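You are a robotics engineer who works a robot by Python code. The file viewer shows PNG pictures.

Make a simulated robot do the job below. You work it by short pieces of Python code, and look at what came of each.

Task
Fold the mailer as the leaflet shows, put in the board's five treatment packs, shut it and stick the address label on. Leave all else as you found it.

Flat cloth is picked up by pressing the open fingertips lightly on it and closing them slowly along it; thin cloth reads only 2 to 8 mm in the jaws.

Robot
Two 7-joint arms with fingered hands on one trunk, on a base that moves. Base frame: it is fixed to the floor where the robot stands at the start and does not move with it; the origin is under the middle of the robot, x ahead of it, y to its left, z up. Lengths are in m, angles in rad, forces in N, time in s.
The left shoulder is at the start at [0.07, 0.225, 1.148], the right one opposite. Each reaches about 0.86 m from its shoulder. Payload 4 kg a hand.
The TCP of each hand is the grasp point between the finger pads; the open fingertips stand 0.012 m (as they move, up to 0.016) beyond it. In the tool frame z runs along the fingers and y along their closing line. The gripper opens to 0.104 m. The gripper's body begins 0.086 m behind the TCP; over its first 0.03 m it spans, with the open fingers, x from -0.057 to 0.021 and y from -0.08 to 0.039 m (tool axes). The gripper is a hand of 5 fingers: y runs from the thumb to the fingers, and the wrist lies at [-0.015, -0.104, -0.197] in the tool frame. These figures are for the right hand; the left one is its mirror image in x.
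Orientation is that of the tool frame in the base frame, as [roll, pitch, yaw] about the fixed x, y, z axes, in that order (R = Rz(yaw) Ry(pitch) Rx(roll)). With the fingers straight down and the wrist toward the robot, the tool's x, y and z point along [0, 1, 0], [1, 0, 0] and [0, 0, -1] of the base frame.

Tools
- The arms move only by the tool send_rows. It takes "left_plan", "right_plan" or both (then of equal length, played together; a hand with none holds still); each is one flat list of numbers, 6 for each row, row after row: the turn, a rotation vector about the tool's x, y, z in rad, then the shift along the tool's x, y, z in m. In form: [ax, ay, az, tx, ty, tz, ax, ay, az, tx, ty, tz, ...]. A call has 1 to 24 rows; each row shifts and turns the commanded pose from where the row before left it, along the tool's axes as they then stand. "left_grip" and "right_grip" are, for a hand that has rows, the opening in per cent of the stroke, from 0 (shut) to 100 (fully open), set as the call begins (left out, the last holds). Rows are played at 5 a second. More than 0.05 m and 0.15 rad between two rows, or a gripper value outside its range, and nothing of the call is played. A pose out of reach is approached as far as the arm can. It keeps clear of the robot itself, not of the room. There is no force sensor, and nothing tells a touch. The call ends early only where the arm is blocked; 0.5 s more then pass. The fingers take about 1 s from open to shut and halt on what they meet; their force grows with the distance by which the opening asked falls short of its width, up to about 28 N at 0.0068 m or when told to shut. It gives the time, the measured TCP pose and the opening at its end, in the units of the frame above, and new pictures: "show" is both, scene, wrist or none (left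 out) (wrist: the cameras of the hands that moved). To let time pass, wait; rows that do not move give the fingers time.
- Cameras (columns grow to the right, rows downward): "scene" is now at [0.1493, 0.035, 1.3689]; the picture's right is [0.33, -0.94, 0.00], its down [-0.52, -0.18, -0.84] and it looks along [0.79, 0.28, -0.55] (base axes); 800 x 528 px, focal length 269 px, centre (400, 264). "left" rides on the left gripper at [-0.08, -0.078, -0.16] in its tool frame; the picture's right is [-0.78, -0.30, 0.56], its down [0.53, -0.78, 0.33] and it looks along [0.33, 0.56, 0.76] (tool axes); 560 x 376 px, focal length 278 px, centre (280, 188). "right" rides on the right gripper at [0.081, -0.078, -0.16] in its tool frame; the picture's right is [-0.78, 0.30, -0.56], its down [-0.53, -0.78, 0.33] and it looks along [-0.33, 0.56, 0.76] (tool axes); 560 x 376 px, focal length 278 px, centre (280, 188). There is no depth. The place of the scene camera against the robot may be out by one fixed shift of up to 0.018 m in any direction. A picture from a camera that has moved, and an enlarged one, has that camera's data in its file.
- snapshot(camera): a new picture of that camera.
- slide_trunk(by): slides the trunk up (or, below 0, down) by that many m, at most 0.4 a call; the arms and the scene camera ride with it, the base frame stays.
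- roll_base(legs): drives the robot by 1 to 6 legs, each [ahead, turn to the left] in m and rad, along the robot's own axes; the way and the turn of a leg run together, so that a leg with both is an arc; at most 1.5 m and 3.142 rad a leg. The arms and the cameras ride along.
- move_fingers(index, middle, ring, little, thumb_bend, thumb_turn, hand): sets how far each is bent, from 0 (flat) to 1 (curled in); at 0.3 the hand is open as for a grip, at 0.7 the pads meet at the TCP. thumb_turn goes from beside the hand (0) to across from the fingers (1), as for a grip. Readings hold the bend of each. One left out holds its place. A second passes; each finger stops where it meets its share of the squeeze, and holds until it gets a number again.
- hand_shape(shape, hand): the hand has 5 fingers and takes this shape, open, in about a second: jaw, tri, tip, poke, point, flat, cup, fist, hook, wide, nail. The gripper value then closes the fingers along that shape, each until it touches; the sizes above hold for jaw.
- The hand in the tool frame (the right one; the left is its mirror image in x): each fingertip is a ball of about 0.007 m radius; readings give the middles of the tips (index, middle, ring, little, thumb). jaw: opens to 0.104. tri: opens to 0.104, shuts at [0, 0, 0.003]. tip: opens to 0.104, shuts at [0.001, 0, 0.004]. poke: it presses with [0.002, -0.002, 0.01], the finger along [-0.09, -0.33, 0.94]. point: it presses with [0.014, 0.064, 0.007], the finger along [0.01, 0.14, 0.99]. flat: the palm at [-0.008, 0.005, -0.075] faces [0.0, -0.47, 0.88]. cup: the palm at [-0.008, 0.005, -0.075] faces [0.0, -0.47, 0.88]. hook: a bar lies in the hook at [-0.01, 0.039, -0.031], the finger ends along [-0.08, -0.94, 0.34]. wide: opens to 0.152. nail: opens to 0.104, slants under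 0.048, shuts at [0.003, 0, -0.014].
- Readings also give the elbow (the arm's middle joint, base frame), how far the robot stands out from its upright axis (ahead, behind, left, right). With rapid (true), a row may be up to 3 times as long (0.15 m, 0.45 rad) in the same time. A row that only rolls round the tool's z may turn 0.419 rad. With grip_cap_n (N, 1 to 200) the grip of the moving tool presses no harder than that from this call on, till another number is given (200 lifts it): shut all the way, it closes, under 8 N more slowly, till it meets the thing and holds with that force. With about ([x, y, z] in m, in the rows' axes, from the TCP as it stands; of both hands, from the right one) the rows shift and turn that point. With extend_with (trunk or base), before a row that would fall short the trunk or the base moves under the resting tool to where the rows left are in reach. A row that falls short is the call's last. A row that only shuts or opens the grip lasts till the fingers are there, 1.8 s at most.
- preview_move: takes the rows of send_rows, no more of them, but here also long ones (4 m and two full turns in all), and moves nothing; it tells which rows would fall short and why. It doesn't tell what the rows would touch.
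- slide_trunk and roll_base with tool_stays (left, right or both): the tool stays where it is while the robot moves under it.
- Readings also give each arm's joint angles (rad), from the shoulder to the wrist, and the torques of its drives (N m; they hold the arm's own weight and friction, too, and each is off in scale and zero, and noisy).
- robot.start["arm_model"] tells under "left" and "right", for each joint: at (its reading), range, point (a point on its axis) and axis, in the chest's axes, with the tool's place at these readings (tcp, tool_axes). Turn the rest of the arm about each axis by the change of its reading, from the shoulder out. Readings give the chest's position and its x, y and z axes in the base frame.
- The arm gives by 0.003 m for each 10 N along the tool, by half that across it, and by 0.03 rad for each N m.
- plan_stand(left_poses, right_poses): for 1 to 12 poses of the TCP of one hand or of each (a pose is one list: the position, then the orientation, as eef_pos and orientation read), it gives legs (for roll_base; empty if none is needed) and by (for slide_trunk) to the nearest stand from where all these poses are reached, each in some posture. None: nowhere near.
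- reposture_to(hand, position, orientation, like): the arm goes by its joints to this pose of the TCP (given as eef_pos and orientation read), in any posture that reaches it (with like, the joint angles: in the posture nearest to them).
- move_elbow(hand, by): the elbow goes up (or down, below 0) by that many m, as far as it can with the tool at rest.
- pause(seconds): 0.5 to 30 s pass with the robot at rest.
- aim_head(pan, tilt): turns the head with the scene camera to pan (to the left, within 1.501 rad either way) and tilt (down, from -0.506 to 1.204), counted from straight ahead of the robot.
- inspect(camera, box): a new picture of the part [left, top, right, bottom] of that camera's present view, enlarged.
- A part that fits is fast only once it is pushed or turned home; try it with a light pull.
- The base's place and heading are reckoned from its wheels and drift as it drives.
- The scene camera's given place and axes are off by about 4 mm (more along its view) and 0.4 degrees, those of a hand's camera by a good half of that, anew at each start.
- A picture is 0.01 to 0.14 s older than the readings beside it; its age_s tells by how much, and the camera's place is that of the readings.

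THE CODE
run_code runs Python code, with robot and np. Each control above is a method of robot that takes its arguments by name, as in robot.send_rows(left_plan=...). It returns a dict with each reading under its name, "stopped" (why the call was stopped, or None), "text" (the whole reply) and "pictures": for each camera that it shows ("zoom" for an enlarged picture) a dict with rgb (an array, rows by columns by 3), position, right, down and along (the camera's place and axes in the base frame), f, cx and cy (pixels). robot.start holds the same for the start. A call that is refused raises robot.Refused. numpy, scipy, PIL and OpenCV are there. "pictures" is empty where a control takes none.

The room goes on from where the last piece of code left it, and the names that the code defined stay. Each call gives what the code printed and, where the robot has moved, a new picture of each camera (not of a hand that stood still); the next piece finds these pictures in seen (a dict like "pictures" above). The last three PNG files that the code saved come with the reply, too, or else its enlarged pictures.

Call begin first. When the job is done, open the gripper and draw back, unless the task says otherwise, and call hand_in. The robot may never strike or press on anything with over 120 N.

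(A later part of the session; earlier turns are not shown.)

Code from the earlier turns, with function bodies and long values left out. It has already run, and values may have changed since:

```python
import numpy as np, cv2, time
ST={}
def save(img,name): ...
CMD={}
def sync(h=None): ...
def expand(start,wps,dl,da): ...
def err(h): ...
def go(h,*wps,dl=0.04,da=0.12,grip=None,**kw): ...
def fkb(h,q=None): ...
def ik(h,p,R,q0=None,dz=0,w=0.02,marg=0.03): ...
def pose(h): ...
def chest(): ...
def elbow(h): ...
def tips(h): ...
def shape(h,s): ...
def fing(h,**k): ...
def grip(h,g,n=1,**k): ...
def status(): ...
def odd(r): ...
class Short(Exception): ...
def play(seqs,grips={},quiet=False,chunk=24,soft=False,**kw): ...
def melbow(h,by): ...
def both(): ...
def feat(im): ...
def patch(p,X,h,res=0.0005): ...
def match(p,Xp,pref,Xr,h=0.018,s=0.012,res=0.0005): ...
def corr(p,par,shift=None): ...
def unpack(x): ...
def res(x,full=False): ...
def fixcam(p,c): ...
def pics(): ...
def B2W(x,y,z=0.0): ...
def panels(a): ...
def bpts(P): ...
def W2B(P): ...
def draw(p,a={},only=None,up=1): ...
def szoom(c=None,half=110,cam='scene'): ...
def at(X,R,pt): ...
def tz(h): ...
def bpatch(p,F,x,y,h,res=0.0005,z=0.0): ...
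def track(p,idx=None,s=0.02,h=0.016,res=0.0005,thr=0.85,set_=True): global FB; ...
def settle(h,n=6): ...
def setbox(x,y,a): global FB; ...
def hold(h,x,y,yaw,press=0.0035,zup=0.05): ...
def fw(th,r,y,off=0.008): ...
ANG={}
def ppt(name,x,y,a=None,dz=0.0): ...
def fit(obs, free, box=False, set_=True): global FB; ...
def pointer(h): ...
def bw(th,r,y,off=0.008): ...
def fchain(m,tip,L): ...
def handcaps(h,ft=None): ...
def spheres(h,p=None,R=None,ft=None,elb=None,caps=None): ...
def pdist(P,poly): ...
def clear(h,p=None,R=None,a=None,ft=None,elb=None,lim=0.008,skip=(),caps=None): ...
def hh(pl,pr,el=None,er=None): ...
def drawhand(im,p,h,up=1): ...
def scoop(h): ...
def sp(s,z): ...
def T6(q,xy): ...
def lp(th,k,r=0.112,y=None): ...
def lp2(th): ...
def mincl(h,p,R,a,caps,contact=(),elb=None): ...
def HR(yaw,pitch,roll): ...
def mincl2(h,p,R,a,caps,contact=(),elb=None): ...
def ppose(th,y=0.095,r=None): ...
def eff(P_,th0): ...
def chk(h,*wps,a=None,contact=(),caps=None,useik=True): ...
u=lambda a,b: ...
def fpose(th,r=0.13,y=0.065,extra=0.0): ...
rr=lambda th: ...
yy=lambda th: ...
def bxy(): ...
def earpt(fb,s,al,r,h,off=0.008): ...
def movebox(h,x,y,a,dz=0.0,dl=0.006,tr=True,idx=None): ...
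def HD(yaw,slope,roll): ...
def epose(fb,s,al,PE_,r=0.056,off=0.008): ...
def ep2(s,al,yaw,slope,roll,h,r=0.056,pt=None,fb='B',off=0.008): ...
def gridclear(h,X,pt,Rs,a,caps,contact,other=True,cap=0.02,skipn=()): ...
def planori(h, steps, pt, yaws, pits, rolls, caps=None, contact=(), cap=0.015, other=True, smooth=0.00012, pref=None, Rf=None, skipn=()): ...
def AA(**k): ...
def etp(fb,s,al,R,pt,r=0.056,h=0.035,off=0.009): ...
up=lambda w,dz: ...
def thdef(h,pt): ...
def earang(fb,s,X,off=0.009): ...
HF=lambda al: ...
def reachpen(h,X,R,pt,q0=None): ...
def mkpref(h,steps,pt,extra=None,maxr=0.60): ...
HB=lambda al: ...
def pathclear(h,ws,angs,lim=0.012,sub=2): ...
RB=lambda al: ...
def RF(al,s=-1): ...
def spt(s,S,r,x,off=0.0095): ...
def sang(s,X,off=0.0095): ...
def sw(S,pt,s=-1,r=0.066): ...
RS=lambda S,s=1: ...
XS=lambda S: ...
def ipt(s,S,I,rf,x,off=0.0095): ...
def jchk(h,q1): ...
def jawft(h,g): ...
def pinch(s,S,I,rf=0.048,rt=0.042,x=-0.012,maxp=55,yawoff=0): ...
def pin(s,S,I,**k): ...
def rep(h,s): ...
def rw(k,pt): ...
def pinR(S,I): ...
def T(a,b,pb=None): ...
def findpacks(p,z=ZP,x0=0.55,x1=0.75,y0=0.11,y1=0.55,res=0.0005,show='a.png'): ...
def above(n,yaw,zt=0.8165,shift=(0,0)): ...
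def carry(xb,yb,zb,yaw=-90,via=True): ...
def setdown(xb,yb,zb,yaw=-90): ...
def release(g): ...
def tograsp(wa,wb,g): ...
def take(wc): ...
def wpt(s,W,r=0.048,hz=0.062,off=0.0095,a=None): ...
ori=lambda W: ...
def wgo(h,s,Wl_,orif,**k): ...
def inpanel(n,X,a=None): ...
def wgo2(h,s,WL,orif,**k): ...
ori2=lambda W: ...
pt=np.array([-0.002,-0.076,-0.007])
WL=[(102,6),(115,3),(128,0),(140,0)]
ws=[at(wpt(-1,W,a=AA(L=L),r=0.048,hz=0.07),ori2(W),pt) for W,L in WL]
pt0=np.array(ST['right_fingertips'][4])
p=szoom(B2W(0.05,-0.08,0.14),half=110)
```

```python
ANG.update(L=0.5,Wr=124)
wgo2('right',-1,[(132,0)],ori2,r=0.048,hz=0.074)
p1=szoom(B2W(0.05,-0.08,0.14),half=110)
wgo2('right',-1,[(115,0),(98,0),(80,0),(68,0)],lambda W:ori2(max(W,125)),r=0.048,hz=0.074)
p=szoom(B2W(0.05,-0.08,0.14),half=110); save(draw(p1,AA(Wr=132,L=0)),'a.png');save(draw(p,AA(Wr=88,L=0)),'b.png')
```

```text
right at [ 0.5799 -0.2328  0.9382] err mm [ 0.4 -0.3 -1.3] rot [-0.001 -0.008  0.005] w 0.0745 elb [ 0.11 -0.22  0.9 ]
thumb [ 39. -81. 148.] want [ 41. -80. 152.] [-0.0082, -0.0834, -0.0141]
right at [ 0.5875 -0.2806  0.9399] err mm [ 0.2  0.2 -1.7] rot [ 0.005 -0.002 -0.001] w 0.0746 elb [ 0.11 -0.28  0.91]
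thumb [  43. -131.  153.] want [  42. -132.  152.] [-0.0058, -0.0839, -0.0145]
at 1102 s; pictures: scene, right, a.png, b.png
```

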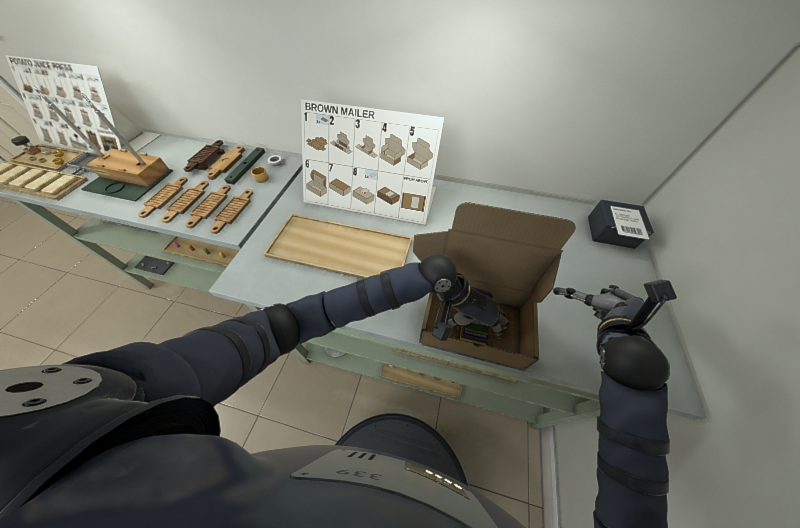

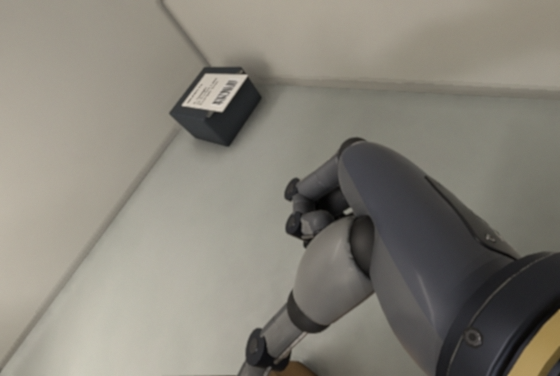

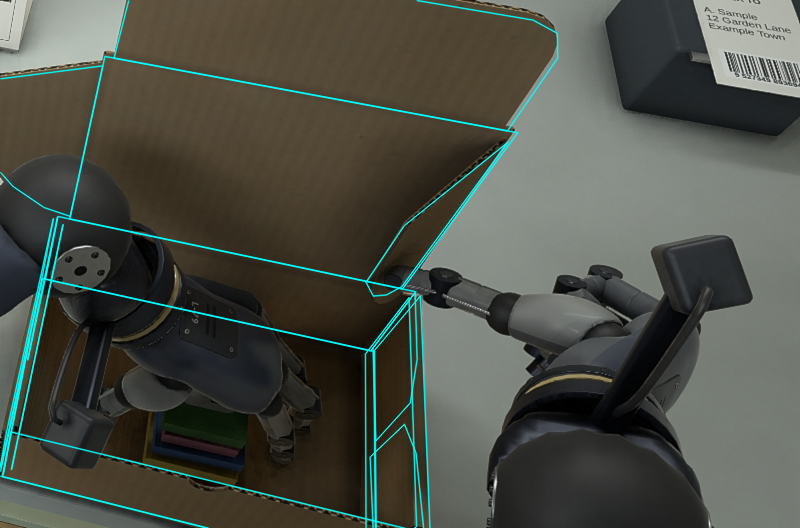

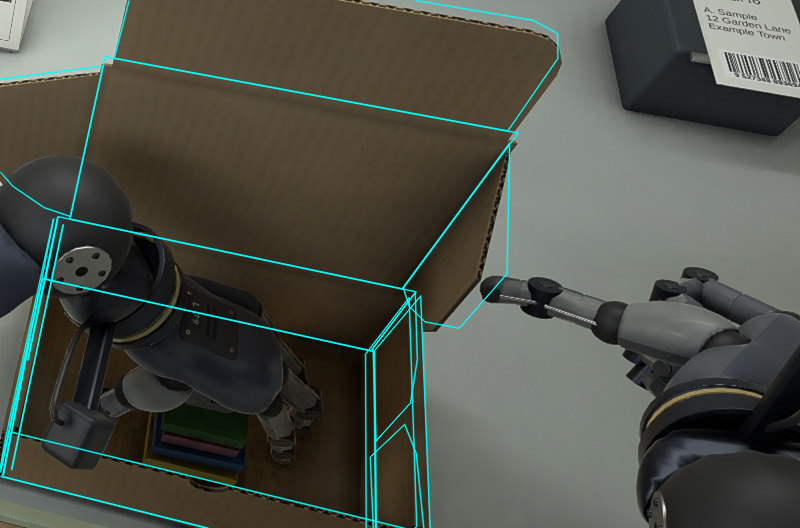

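```python
fit([(p,'L',299,-106,516,141),(p,'L',299,106,104,64),(p,'Wr',269,-173,481,281),(p,'Wr',216,-173,436,330)],['L','Wr'])
print(ST['right_bend'])
# right hold pose check
ft=jawft('right',100);capsR=handcaps('right',ft)
for yaw in (90,80,70):
    for xb in (-0.012,-0.02):
        pp,RR=B2W(xb,0,0.004),HR(yaw,0,0)
        q,e1,e2,pts=ik('right',pp,RR)
        print(yaw,xb,clear('right',pp,RR,caps=capsR,elb=pts[3],lim=0.03,skip=('base','table')),np.round(q,2),round(e1,4),np.round(pts[3],2))
```

```text
{'L': 2.4, 'Wr': 97.3} box [ 0.5035 -0.0767] 0.0 res mm [2.1 0.4 1.  0.1]
[1.0, 1.0, 1.0, 1.0, 0.0, 1.0]
90 -0.012 {'cuff/Wr': -25, 'wris/Wr': -26, 'cama/Wr': 28, 'fore/Wr': -2} [ 0.27  0.43 -0.47  1.82  1.07 -1.49 -0.97] 0.0 [ 0.24 -0.33  0.94]
90 -0.02 {'cuff/Wr': -17, 'wris/Wr': -20, 'fore/Wr': 5} [ 0.26  0.45 -0.47  1.85  1.07 -1.48 -0.96] 0.0 [ 0.24 -0.33  0.94]
80 -0.012 {'lit3/B': 29, 'cuff/Wr': -8, 'wris/Wr': -10, 'fore/Wr': 15} [ 0.25  0.49 -0.51  1.88  1.02 -1.36 -0.78] 0.0 [ 0.23 -0.35  0.94]
80 -0.02 {'then/F': 29, 'cuff/Wr': -1, 'wris/Wr': -3, 'fore/Wr': 22} [ 0.23  0.51 -0.52  1.91  1.02 -1.35 -0.76] 0.0 [ 0.23 -0.35  0.94]
70 -0.012 {'lit1/B': 27, 'lit2/B': 24, 'lit3/B': 21, 'cuff/Wr': 7, 'wris/Wr': 7} [ 0.24  0.56 -0.57  1.94  0.94 -1.24 -0.55] 0.0 [ 0.23 -0.37  0.95]
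70 -0.02 {'then/F': 22, 'th1/F': 24, 'th2/F': 26, 'lit3/B': 29, 'cuff/Wr': 14, 'wris/Wr': 15} [ 0.22  0.58 -0.58  1.97  0.94 -1.23 -0.53] 0.0 [ 0.22 -0.37  0.95]
at 1102 s; pictures: none, as the robot has not moved
```

```python
R=CMD['left'][1]
w=[(B2W(-0.012,0,0.03),R),(B2W(-0.018,0,0.125),R),(B2W(-0.05,0.10,0.15),HR(-70,0,0)),(B2W(-0.05,0.22,0.15),HR(-40,0,-10))]
c=chk('left',*w[1:],contact=(('idx3','base'),))
go('left',w[0],dl=0.01,quiet=True)
c=chk('left',*w[1:])
if c>0.006: go('left',*w[1:],dl=0.03)
for yaw,roll in ((80,-6),(80,-10),(75,-6),(85,-12)):
    for xb in (-0.012,):
        pp,RR=B2W(xb,0.003,0.004),HR(yaw,0,roll)
        q,e1,e2,pts=ik('right',pp,RR)
        print(yaw,roll,xb,clear('right',pp,RR,caps=capsR,elb=pts[3],lim=0.03,skip=('base','table')),np.round(q,2),round(e1,4),np.round(W2B(ft@RR.T+pp)*1000).tolist())
```

```text
chk left min clear 1.5 mm mid3/base step 0 / 30 ik 0.000 elb y 0.29 z 0.96 q [ 0.32  0.72 -0.44  2.39  0.94 -1.47  0.33]
chk left min clear 26.2 mm mid2/Wr step 7 / 27 ik 0.000 elb y 0.29 z 0.97 q [ 0.32  0.72 -0.44  2.39  0.94 -1.47  0.33]
left at [0.4505 0.1425 0.9536] err mm [-3.  -0.8 -0.6] rot [0.001 0.001 0.002] w 0.101 elb [0.24 0.46 0.99]
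80 -6 -0.012 {'cuff/Wr': 11, 'wris/Wr': 8} [ 0.25  0.57 -0.6   1.95  0.96 -1.23 -0.73] 0.0 [[-7.0, 62.0, 0.0], [9.0, 59.0, 1.0], [26.0, 57.0, 7.0], [38.0, 52.0, 27.0], [-22.0, -56.0, 2.0]]
80 -10 -0.012 {'then/F': 26, 'cuff/Wr': 23, 'wris/Wr': 22} [ 0.26  0.63 -0.67  1.99  0.92 -1.13 -0.69] 0.0 [[-7.0, 62.0, 0.0], [10.0, 59.0, 2.0], [26.0, 57.0, 9.0], [36.0, 52.0, 30.0], [-22.0, -56.0, 2.0]]
75 -6 -0.012 {'then/F': 27, 'lit3/B': 27, 'cuff/Wr': 19, 'wris/Wr': 17} [ 0.26  0.61 -0.65  1.98  0.91 -1.17 -0.6 ] 0.0 [[-2.0, 61.0, 0.0], [14.0, 57.0, 1.0], [30.0, 54.0, 7.0], [42.0, 48.0, 27.0], [-27.0, -55.0, 2.0]]
85 -12 -0.012 {'palm/F': 27, 'then/F': 26, 'cuff/Wr': 22, 'wris/Wr': 20} [ 0.25  0.62 -0.66  1.99  0.95 -1.15 -0.81] 0.0 [[-12.0, 62.0, -0.0], [5.0, 61.0, 2.0], [21.0, 60.0, 10.0], [31.0, 56.0, 32.0], [-17.0, -57.0, 2.0]]
at 1108 s; pictures: scene, left
```

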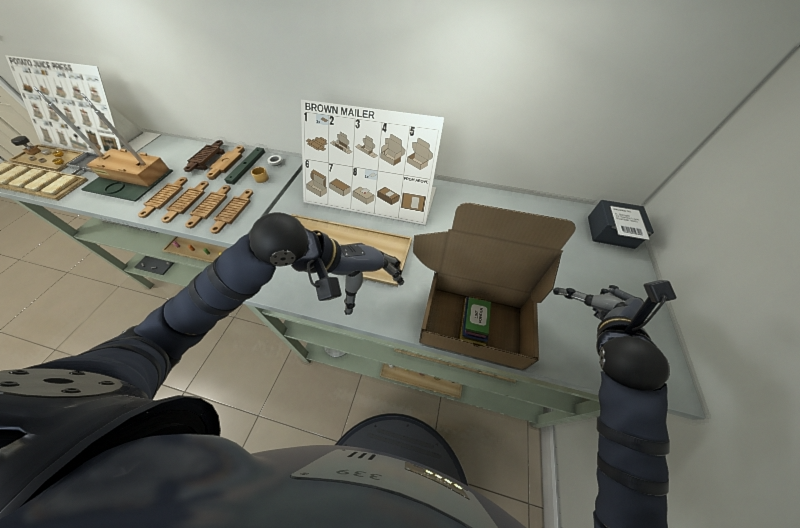

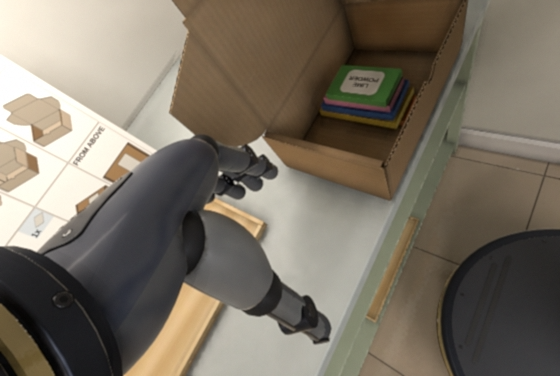

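```python
Rh=HR(80,0,-9)
w=[(B2W(0.03,-0.24,0.15),HR(-50,-5,40)),(B2W(-0.03,-0.22,0.16),HR(20,0,5)),(B2W(-0.06,-0.16,0.16),HR(60,0,-9))]
c=chk('right',*w)
if c>0.008:
    go('right',*w,dl=0.03,da=0.12)
    shape('right','jaw');grip('right',100,n=2,quiet=True);settle('right')
    w=[(B2W(-0.06,-0.03,0.135),Rh),(B2W(-0.02,0.002,0.11),Rh),(B2W(-0.012,0.002,0.03),Rh)]
    c=chk('right',*w)
    if c>0.008: go('right',*w,dl=0.025)
p=szoom(B2W(0.0,0,0.08),half=110); save(draw(p,ANG),'a.png')
```

```text
chk right min clear 32.8 mm th2/Wr step 0 / 28 ik 0.000 elb y -0.53 z 0.92 q [-0.45  1.48  0.23  2.4   1.38 -0.82 -0.3 ]
STOPPED: stopped in row 16 (right hand): the arm was blocked; the commanded pose is now the measured one
NOTE {'stopped in row 16 (right hand)': 'the arm was blocked; the commanded pose is now the measured one'}
right wanted [ 0.4435 -0.2367  0.9642] is [ 0.4888 -0.2996  0.9606] elbow [ 0.1009 -0.5101  1.1193] [-0.522, 1.194, 0.398, 2.29, 1.072, -0.953, 0.586]
Traceback (most recent call last):
  File "code227", line 5, in <module>
    go('right',*w,dl=0.03,da=0.12)
    ~~^^^^^^^^^^^^^^^^^^^^^^^^^^^^
Short
at 1111 s; pictures: scene, right
```

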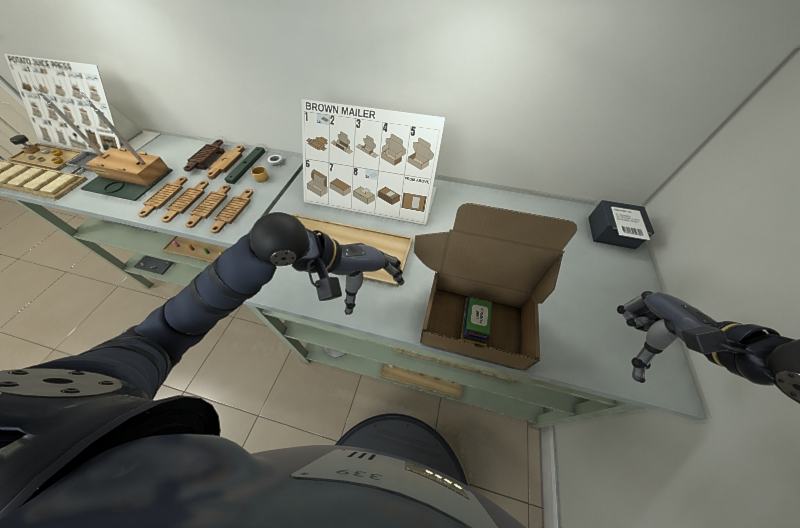

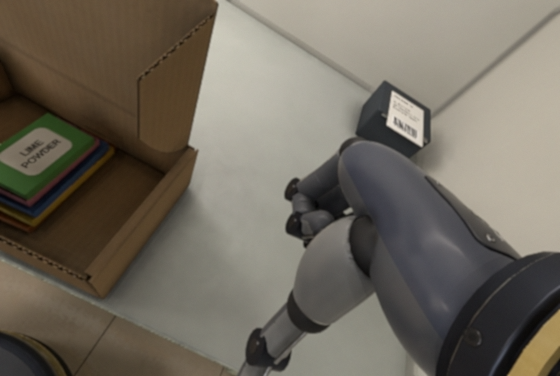

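```python
print(ST['right_joint torques'],chest())
melbow('right',-0.12)
print(ST['right_joint torques'],chest(),pose('right')[0])
sync('right')
def chk(h,*wps,a=None,contact=(),caps=None,useik=True):
    seq=expand(CMD[h],wps,0.012,0.1);caps=caps or handcaps(h);worst=(9,'',None);q=ST[h+'_joint angles'];ike=0;emin=9;ez=9
    for i,(p,R) in enumerate(seq):
        e=None
        if useik:
            if i%3==0 or i==len(seq)-1:
                q,e1,e2,pts=ik(h,p,R,q);ike=max(ike,e1);el=pts[3];emin=min(emin,el[1]);ez=min(ez,el[2])
            e=el
        m=mincl2(h,p,R,ANG if a is None else a,caps,contact,e)
        if m[0]<worst[0]: worst=(m[0],m[1],i)
    print('chk',h,'min clear %.1f mm'%(worst[0]*1000),worst[1],'step',worst[2],'/',len(seq),'ik %.3f'%ike,'elb y %.2f z %.2f'%(emin,ez),'q',np.round(q,2))
    if emin<-0.44 or ike>0.003: print('REFUSED: elbow/ik');return -1
    return worst[0]
```

```text
[4.36, 10.64, 6.59, 1.94, 0.16, 0.93, 0.03] (array([0.0735, 0.0279, 1.2259]), array([[ 1.    ,  0.    ,  0.    ],
       [-0.    ,  1.    ,  0.0031],
       [-0.0001, -0.0031,  1.    ]]))
right elbow [ 0.1115 -0.4372  0.9959] [-0.222, 0.78, 0.379, 2.29, 0.997, -1.356, 0.33] {}
[4.0, 9.99, 5.32, 3.11, 0.04, 0.87, 0.02] (array([0.0725, 0.0265, 1.2258]), array([[ 1.    ,  0.0001,  0.0002],
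       [-0.0001,  1.    ,  0.0005],
       [-0.0002, -0.0005,  1.    ]])) [ 0.4894 -0.3017  0.9584]
at 1113 s; pictures: scene
```

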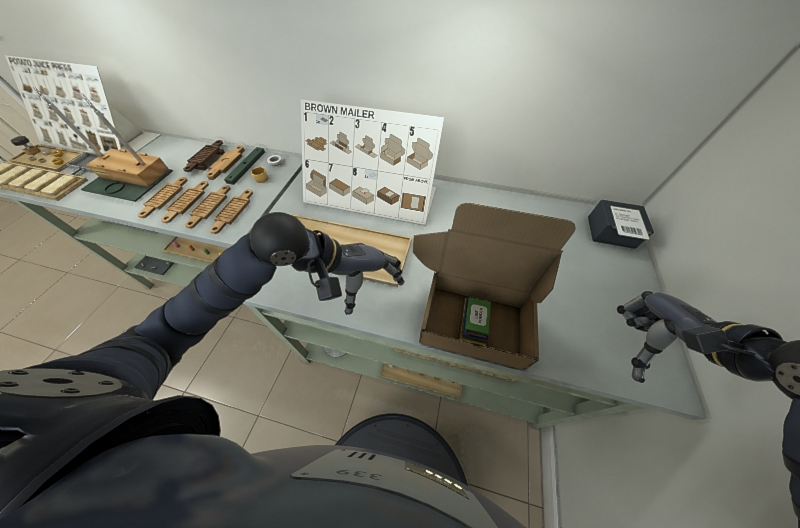

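```python
melbow('right',-0.07);sync('right')
def gog(h,*wps,dl=0.03,da=0.12,n=3,lim=-0.41,**kw):
    seq=expand(CMD[h],wps,dl,da)
    for i in range(0,len(seq),n):
        play({h:seq[i:i+n]},quiet=True,**kw)
        if h=='right' and elbow(h)[1]<lim:
            melbow(h,-0.05)
            if elbow(h)[1]<-0.45: print('elbow out');raise Short()
    e=err(h);print(h,'at',pose(h)[0],'err mm',np.round(e[0]*1000,1),'elb',np.round(elbow(h),2),ST[h+'_joint angles'])
w=[(B2W(-0.02,-0.19,0.14),HR(50,0,0)),(B2W(-0.05,-0.12,0.14),HR(75,0,-5))]
c=chk('right',*w)
c=chk('right',*w,(B2W(-0.055,-0.03,0.13),Rh),(B2W(-0.02,0.002,0.11),Rh),(B2W(-0.012,0.002,0.03),Rh),caps=capsR)
```

```text
right elbow [ 0.154  -0.3396  0.9278] [-0.017, 0.407, 0.483, 2.29, 0.843, -1.7, 0.07] {}
chk right min clear 22.8 mm lit1/Wr step 15 / 16 ik 0.000 elb y -0.38 z 0.93 q [ 0.11  0.56  0.08  2.26  1.22 -1.77 -0.74]
chk right min clear -4.0 mm lit2/Wr step 14 / 36 ik 0.000 elb y -0.38 z 0.92 q [ 0.13  0.36 -0.35  2.04  0.82 -1.47 -0.87]
at 1114 s; pictures: scene
```

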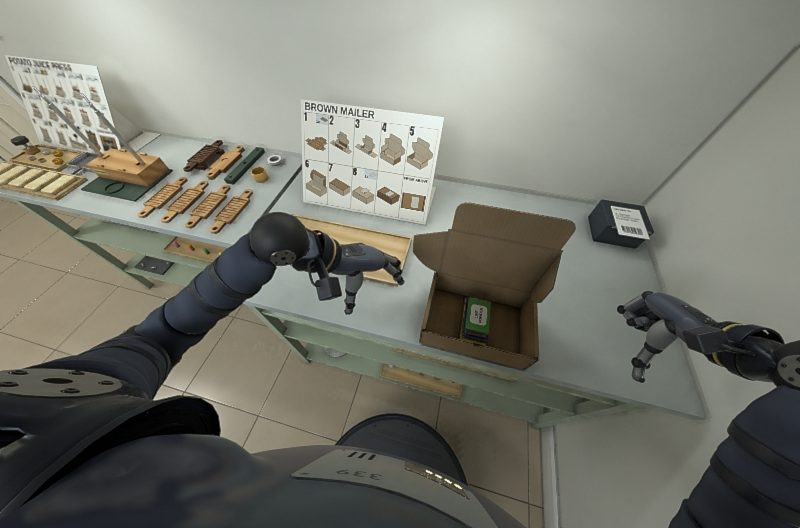

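```python
w=[(B2W(-0.025,-0.19,0.135),HR(50,0,0)),(B2W(-0.055,-0.12,0.125),HR(75,0,-5)),(B2W(-0.045,-0.015,0.125),Rh)]
c=chk('right',*w)
if c>0.01:
    gog('right',*w)
    print(clear('right',caps=capsR,lim=0.03))
    shape('right','jaw');grip('right',100,n=2,quiet=True);settle('right')
    w=[(B2W(-0.02,0.002,0.105),Rh),(B2W(-0.012,0.002,0.03),Rh)]
    c=chk('right',*w)
    if c>0.008: gog('right',*w,dl=0.025)
p=szoom(B2W(0.0,0,0.08),half=110); save(draw(p,ANG),'a.png')
```

```text
chk right min clear 19.6 mm lit1/Wr step 16 / 25 ik 0.000 elb y -0.38 z 0.93 q [ 0.2   0.39 -0.25  2.3   0.94 -1.73 -0.68]
right at [ 0.4545 -0.0931  0.9293] err mm [-4.  -1.4  0.1] elb [ 0.23 -0.34  0.94] [0.22, 0.466, -0.304, 2.309, 0.969, -1.667, -0.618]
{}
chk right min clear 18.6 mm idx3/base step 10 / 11 ik 0.000 elb y -0.34 z 0.93 q [ 0.15  0.42 -0.4   2.04  0.85 -1.42 -0.83]
right at [ 0.4876 -0.0744  0.8341] err mm [-3.9  0.3 -0.1] elb [ 0.21 -0.33  0.93] [0.147, 0.421, -0.407, 2.051, 0.843, -1.419, -0.813]
at 1124 s; pictures: scene, right, a.png
```

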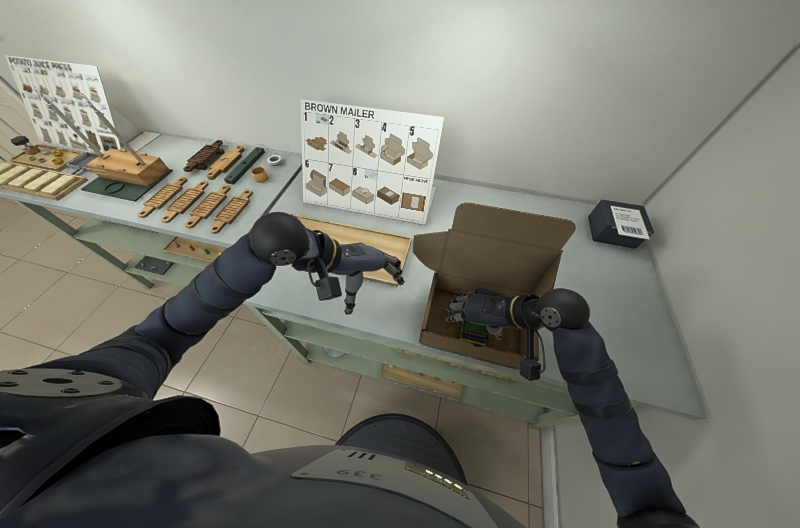

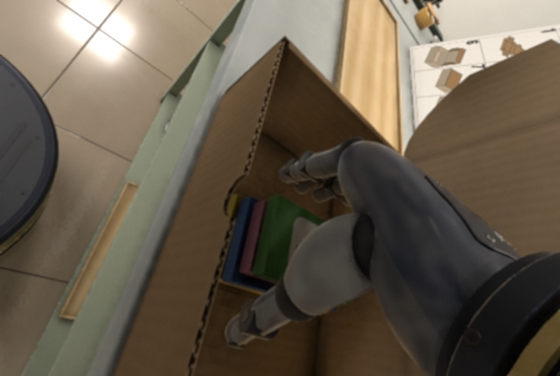

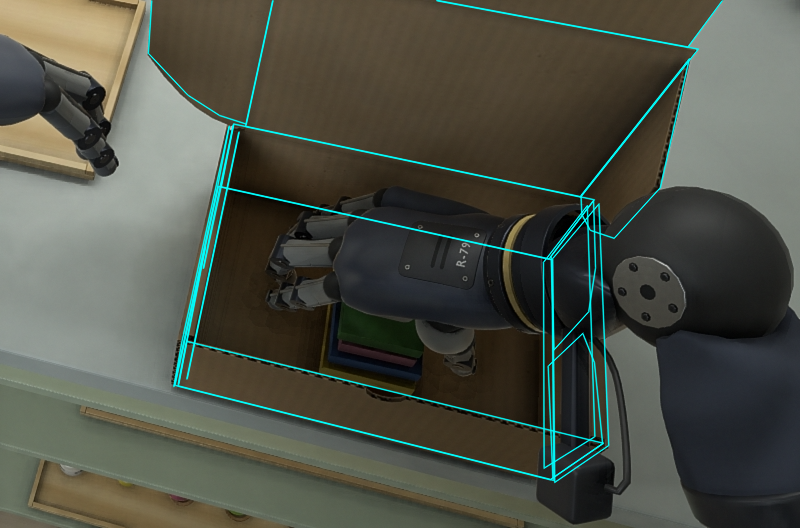

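```python
go('right',(B2W(-0.012,0.002,0.014),Rh),(B2W(-0.012,0.002,0.002),Rh),dl=0.006)
print(np.round(W2B(tips('right'))*1000).tolist())
fing('left',index=1,middle=1,ring=1,little=1,thumb_bend=0.0);settle('left')
ptL=np.array(ST['left_fingertips'][4]);print(ST['left_fingertips'],ST['left_bend'])
oriL=lambda W: HR(np.interp(W,[-15,10,35,60,85,110,130],[-2,0,10,28,48,65,75]),-10,-60)
WL=[(-14,2),(6,3),(20,10),(35,13),(50,13),(65,12),(85,9),(105,4),(125,1)]
ws=[at(wpt(1,W,a=AA(L=L),r=0.048,hz=0.066),oriL(W),ptL) for W,L in WL]
pathclear('left',ws,[AA(Wl=max(W,6),L=L) for W,L in WL],lim=0.015,sub=1)
w1=at(B2W(0.0,0.215,0.14),oriL(35),ptL);w2=at(B2W(0.105,0.205,0.14),oriL(-14),ptL)
c=chk('left',w1,w2,ws[0])
```

```text
right at [ 0.4896 -0.0749  0.8128] err mm [-1.9 -0.2  6.6] rot [ 0.012 -0.011 -0.001] w 0.1027 elb [ 0.2  -0.32  0.92]
[[-9.0, 60.0, 5.0], [8.0, 58.0, 8.0], [24.0, 55.0, 14.0], [35.0, 51.0, 36.0], [-25.0, -57.0, 5.0]]
[[-0.005, -0.0069, -0.056], [0.0102, -0.0069, -0.0571], [0.0252, -0.0101, -0.0628], [0.0337, -0.0155, -0.0601], [0.0025, -0.0785, -0.007]] [0.99, 1.0, 1.0, 0.96, 0.0, 1.0]
0 0  {} 
1 0  {'th1/Wl': 8, 'th2/Wl': 2} 
2 0  {'th1/Wl': 13, 'th2/Wl': 2} 
3 0  {'th2/Wl': 2} 
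4 0  {'th2/Wl': 1} 
5 0  {'th2/Wl': 1} 
6 0  {'th2/Wl': 2} 
7 0  {'th2/Wl': 1} 
8 0  {'th2/Wl': 2} 
chk left min clear 17.8 mm th2/Wl step 26 / 27 ik 0.000 elb y 0.31 z 0.92 q [ 0.48  0.2  -0.26  1.5   1.   -1.1   0.64]
at 1131 s; pictures: scene, right, left
```

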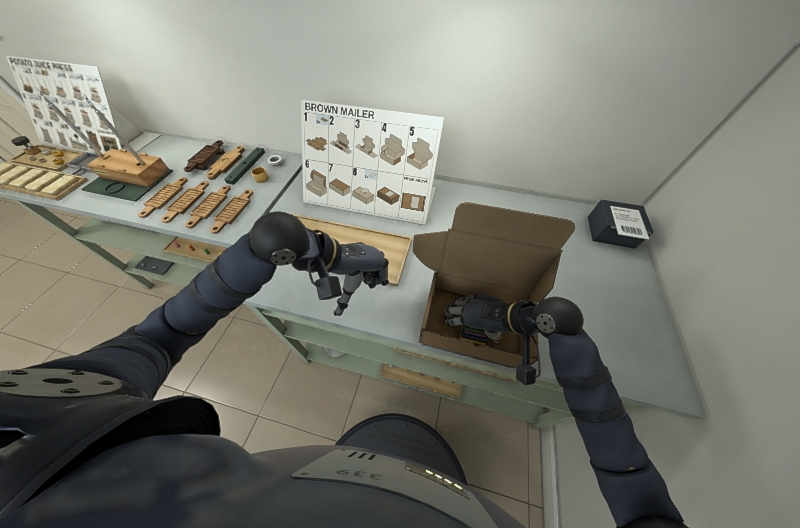

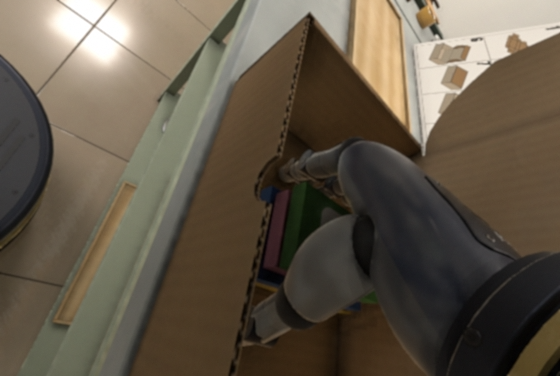

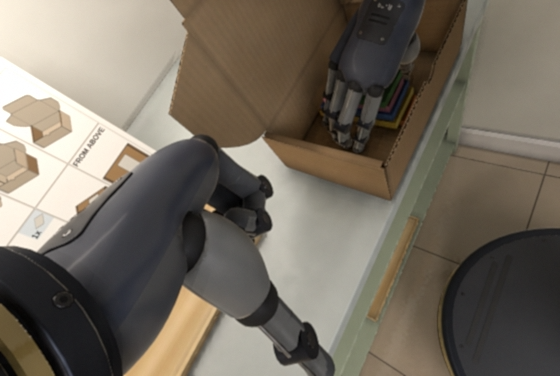

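```python
if c>0.01:
    go('left',w1,w2,ws[0],dl=0.03)
    p0=szoom(B2W(0.05,0.06,0.14),half=110); save(drawhand(draw(p0,ANG),p0,'left'),'b.png')
    wgo2('left',1,[(6,3),(20,9),(35,12),(50,12)],oriL,r=0.046,hz=0.066)
    p=szoom(B2W(0.05,0.06,0.14),half=110); save(draw(p,AA(Wl=50,L=12)),'a.png')
```

```text
left at [0.6785 0.0627 0.9303] err mm [-2.4  0.  -0.5] rot [0.003 0.005 0.003] w 0.0734 elb [0.31 0.33 0.95]
left at [0.6148 0.0864 0.9253] err mm [-2.9  0.7 -0.4] rot [-0.001  0.002 -0.005] w 0.0717 elb [0.2  0.32 0.91]
thumb [ 38. 147. 128.] want [ 40. 142. 136.] [0.011, -0.0745, -0.006]
at 1141 s; pictures: scene, right, left, b.png, a.png
```

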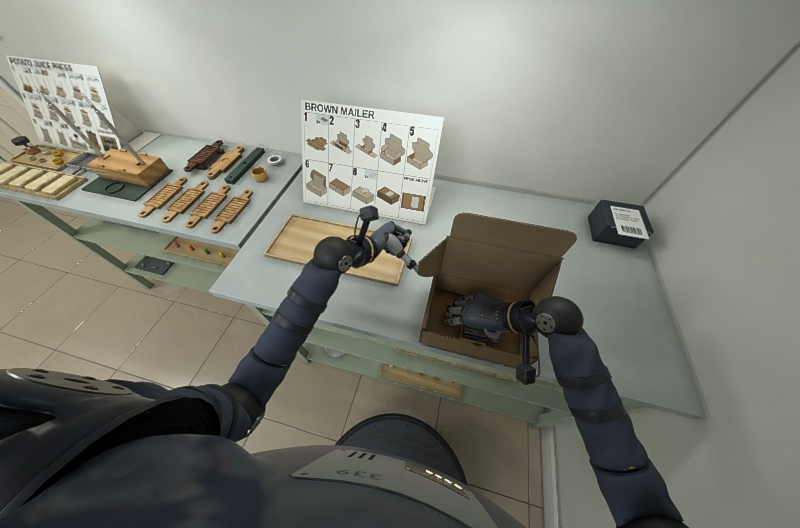

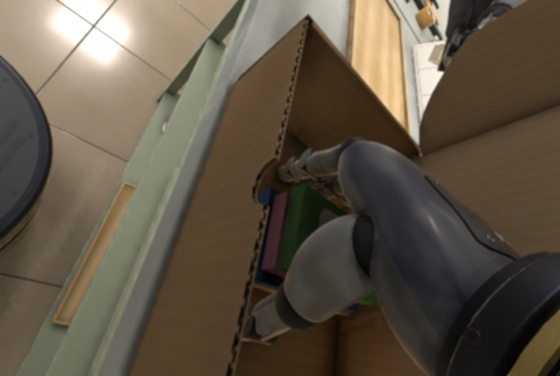

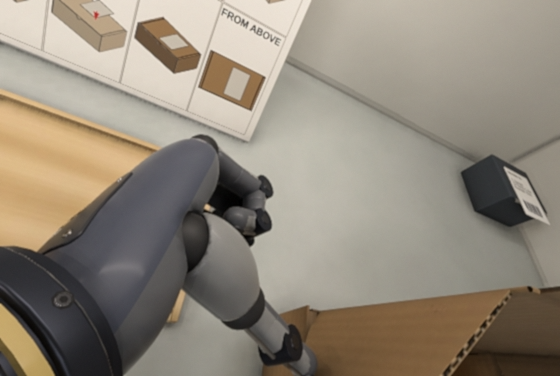

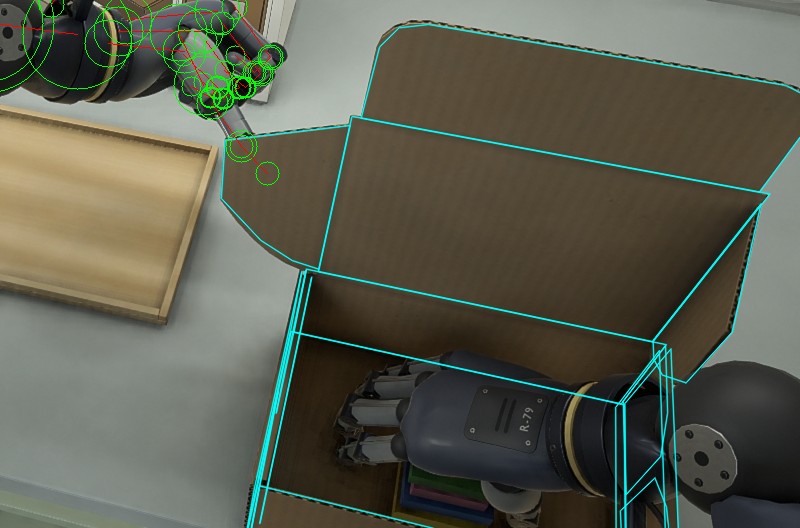

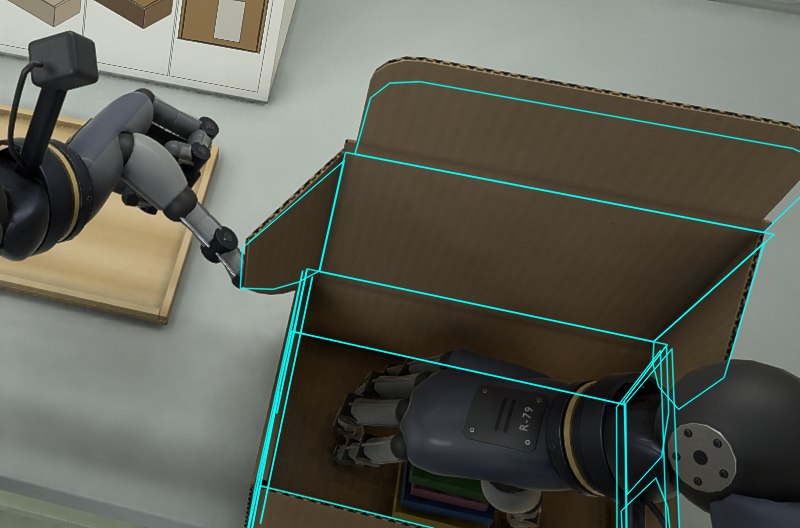

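```python
wgo2('left',1,[(60,9),(72,8),(85,6),(100,4)],oriL,r=0.044,hz=0.070)
p=szoom(B2W(0.05,0.06,0.14),half=110); save(draw(p,AA(Wl=100,L=4)),'a.png')
```

```text
left at [0.5824 0.0868 0.9422] err mm [-1.8 -0.9 -0.5] rot [-0.004 -0.005  0.001] w 0.0715 elb [0.17 0.27 0.9 ]
thumb [ 34. 106. 147.] want [ 32. 107. 145.] [0.0074, -0.0728, -0.0052]
at 1147 s; pictures: scene, left, a.png
```

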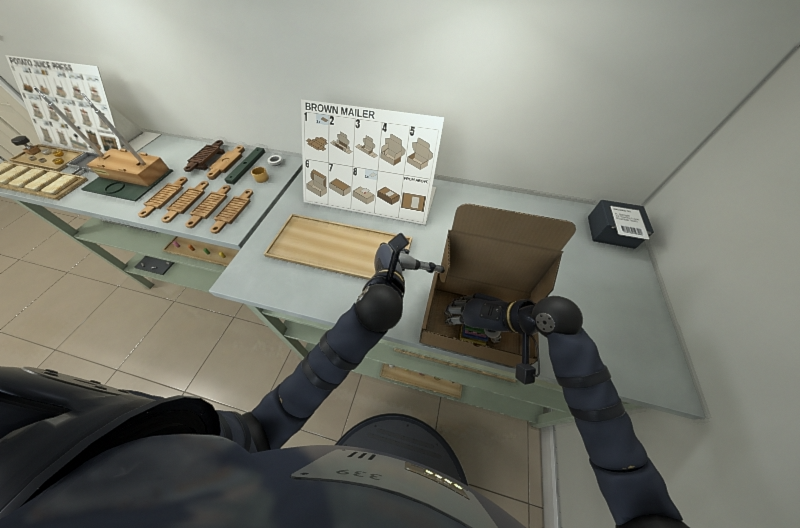

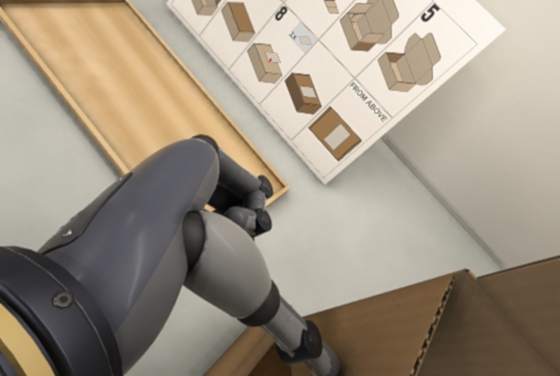

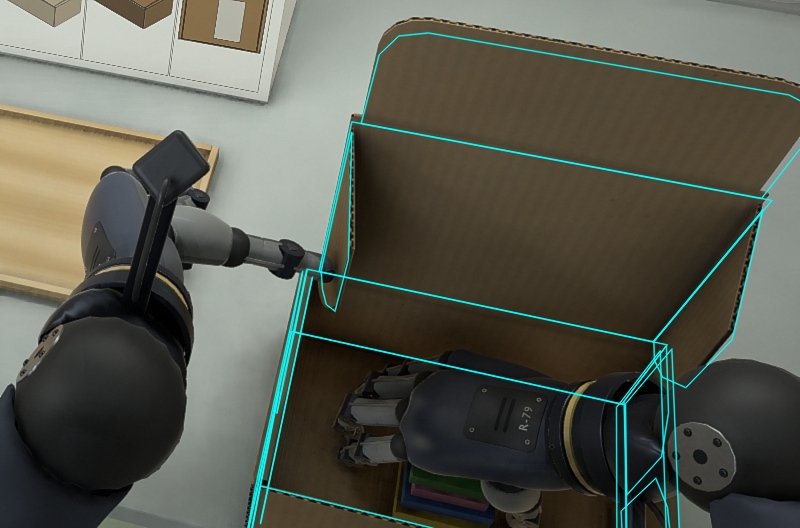

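```python
wgo2('left',1,[(110,2),(119,1)],oriL,r=0.045,hz=0.072)
p1=szoom(B2W(0.05,0.06,0.14),half=110); save(draw(p1,AA(Wl=119,L=1)),'a.png')
wgo2('left',1,[(104,1),(88,1),(72,1),(62,1)],lambda W:oriL(max(W,110)),r=0.045,hz=0.072)
p=szoom(B2W(0.05,0.06,0.14),half=110); save(draw(p,AA(Wl=90,L=2)),'b.png')
```

```text
left at [0.5717 0.0792 0.9445] err mm [-2.1 -0.5 -0.1] rot [-0.003 -0.004 -0.008] w 0.0729 elb [0.18 0.25 0.9 ]
thumb [ 30.  89. 150.] want [ 37.  91. 149.] [0.0086, -0.0767, -0.0082]
left at [0.5894 0.1224 0.9415] err mm [-2.5  0.4 -1.7] rot [-0.003 -0.007 -0.   ] w 0.0736 elb [0.2  0.32 0.91]
thumb [ 47. 133. 153.] want [ 46. 135. 149.] [0.0017, -0.0779, -0.0075]
at 1156 s; pictures: scene, left, a.png, b.png
```

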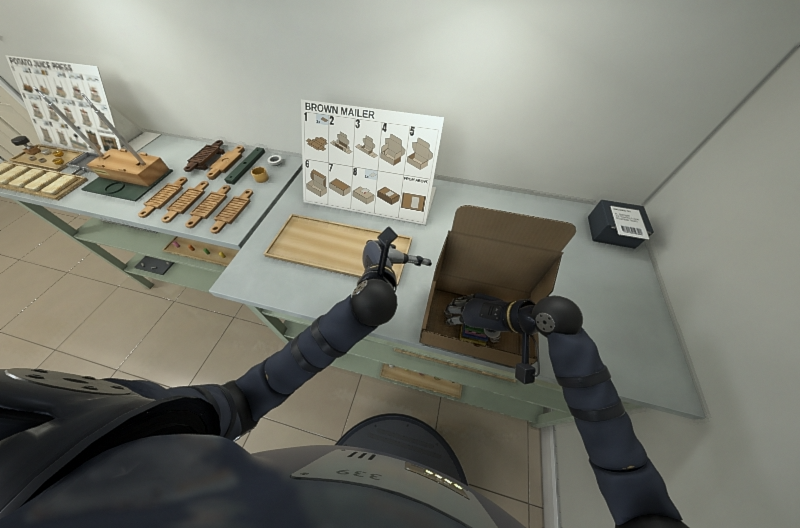

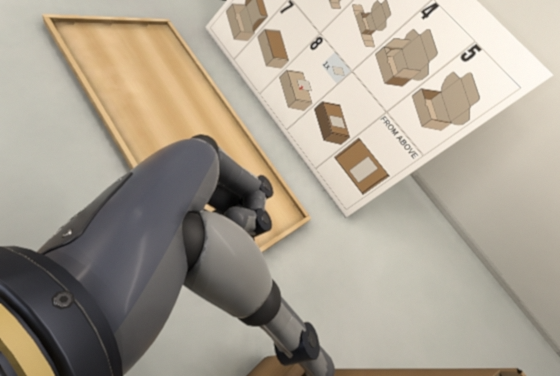

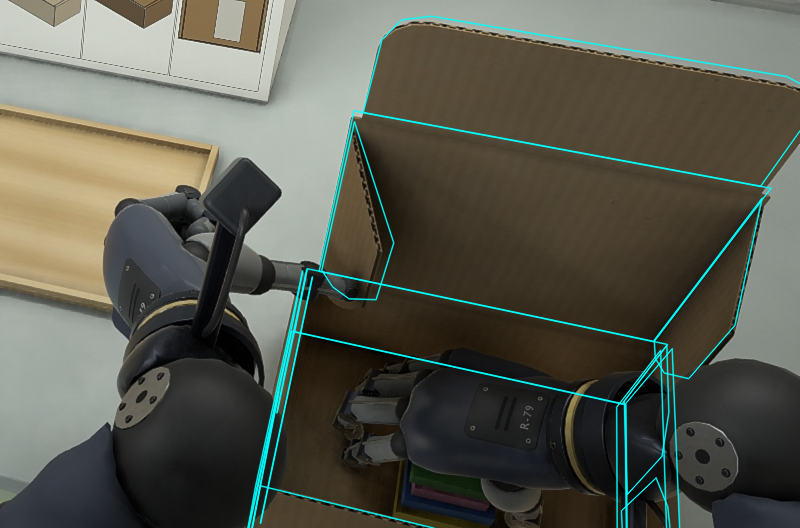

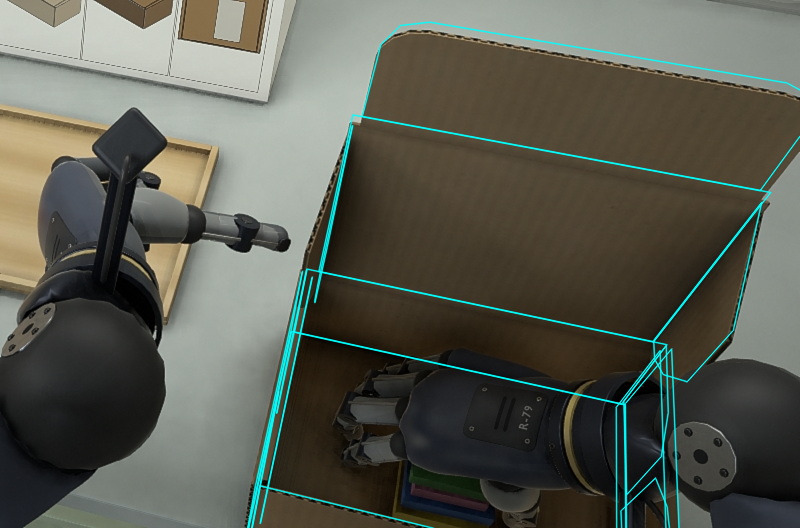

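```python
fit([(p1,'L',299,106,353,115),(p1,'L',299,-106,768,191),(p1,'Wl',269,173,380,251),(p1,'Wl',216,173,364,308)],['L','Wl'],set_=False)
fit([(p,'L',299,106,352,123),(p,'L',299,-106,769,200),(p,'Wl',269,173,307,253)],['L','Wl'])
wgo2('left',1,[(80,2),(95,2),(110,1),(124,1)],lambda W:oriL(max(W,115)),r=0.045,hz=0.072)
p1=szoom(B2W(0.05,0.06,0.14),half=110); save(draw(p1,AA(Wl=122,L=1)),'a.png')
wgo2('left',1,[(104,1),(88,1),(72,1),(62,1)],lambda W:oriL(max(W,110)),r=0.045,hz=0.072)
p=szoom(B2W(0.05,0.06,0.14),half=110); save(p['rgb'],'b.png')
```

```text
{'L': 2.2, 'Wl': 113.1} box [ 0.5035 -0.0767] 0.0 res mm [0.1 2.5 0.4 1.7]
{'L': 4.1, 'Wl': 81.9} box [ 0.5035 -0.0767] 0.0 res mm [0.5 1.7 0.5]
left at [0.5693 0.0825 0.9365] err mm [-3.3  1.2 -1.2] rot [ 0.001 -0.004 -0.006] w 0.0732 elb [0.21 0.27 0.9 ]
thumb [ 31.  92. 140.] want [ 39.  88. 149.] [0.0106, -0.075, -0.0079]
left at [0.5899 0.1193 0.944 ] err mm [-2.1 -1.2 -1.3] rot [ 0.004 -0.001 -0.   ] w 0.0731 elb [0.21 0.33 0.91]
thumb [ 47. 130. 155.] want [ 46. 135. 149.] [0.002, -0.0778, -0.0085]
at 1167 s; pictures: scene, a.png, b.png
```

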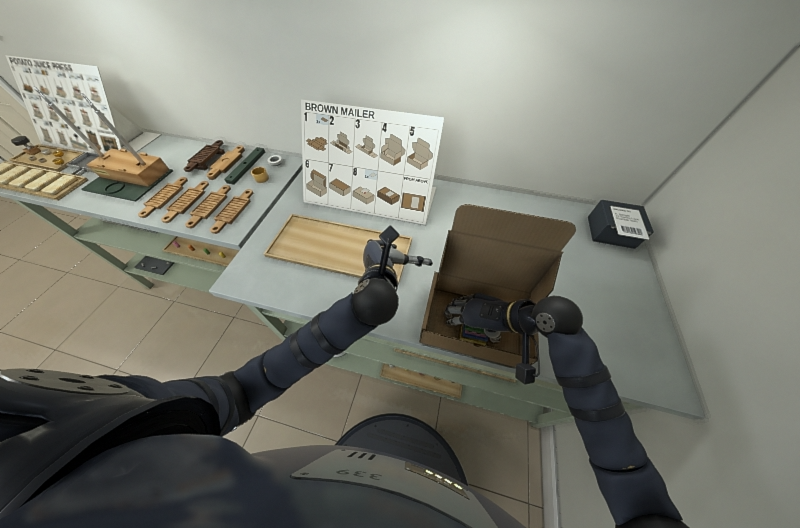

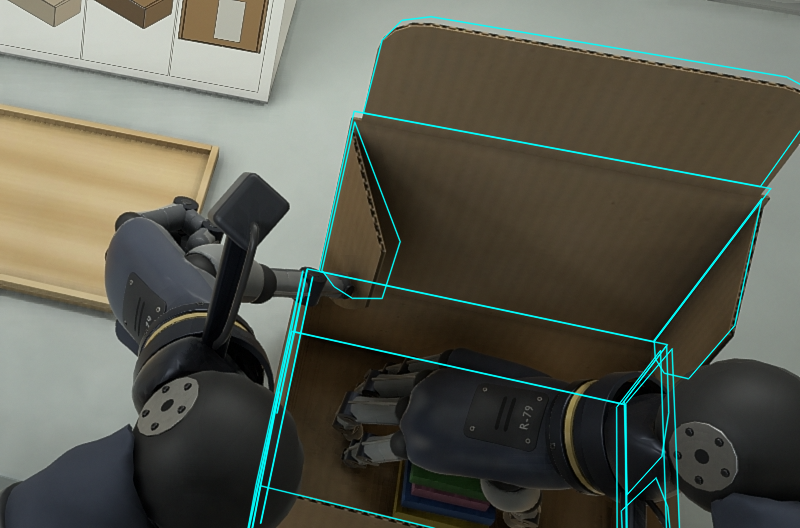

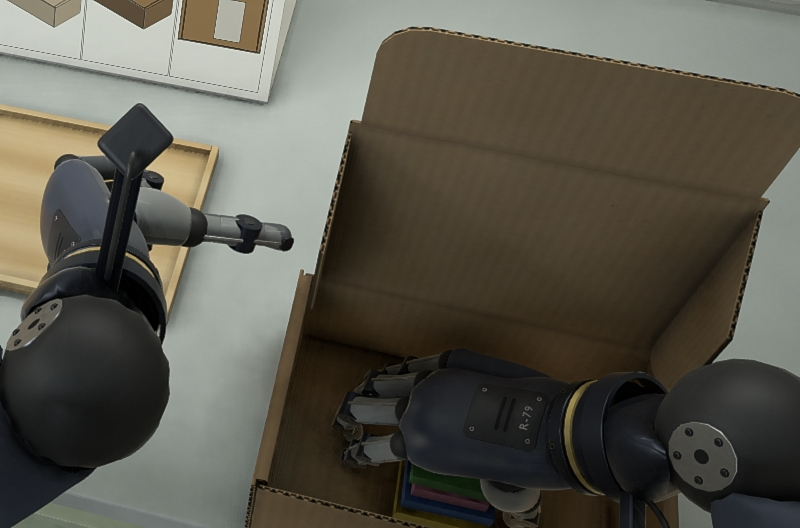

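```python
fit([(p,'L',299,106,352,121),(p,'L',299,-106,769,200),(p,'Wl',269,173,325,250),(p,'Wl',216,173,313,310)],['L','Wl'])
print(ANG)
def tpt(T,r=0.05,y=0.0,L=None,off=0.0095):
    a=AA(T=T) if L is None else AA(T=T,L=L)
    return ppt('T',299+r*1000,y*1000,a,-off)
def lpt(a_,y=0.0,L=None,off=0.0095):
    a=ANG if L is None else AA(L=L)
    return ppt('L',151+a_*1000,y*1000,a,-off)
for L in (4,20,30):
    print(L,[np.round(W2B(tpt(T,L=L))[[0,2]]*1000).tolist() for T in (0,30,60,90,110)],np.round(W2B(lpt(0.125,L=L,off=-0.007))*1000))
print(fkb('left')[2][1],fkb('right')[2][1])
```

```text
{'L': 3.5, 'Wl': 89.4} box [ 0.5035 -0.0767] 0.0 res mm [0.4 1.7 2.2 1.9]
{'F': np.float64(89.81472836413116), 'B': np.float64(87.13947557058397), 'L': np.float64(3.461609433214005), 'EBl': 90, 'Sl': 90, 'Wl': np.float64(89.43379300847978), 'EFl': 89, 'EBr': 90, 'EFr': 92, 'Sr': 90, 'Il': 180, 'Wr': np.float64(97.28825265984086), 'Ir': 180, 'T': 0}
4 [[84.0, 274.0], [58.0, 272.0], [37.0, 256.0], [26.0, 232.0], [26.0, 215.0]] [ 69.   0. 201.]
20 [[30.0, 268.0], [5.0, 258.0], [-11.0, 238.0], [-15.0, 212.0], [-10.0, 195.0]] [ 35.   0. 193.]
30 [[-3.0, 256.0], [-26.0, 243.0], [-38.0, 220.0], [-38.0, 193.0], [-30.0, 177.0]] [ 16.   0. 184.]
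[0.1426 0.2518 1.2264] [ 0.1426 -0.1981  1.2265]
at 1167 s; pictures: none, as the robot has not moved
```

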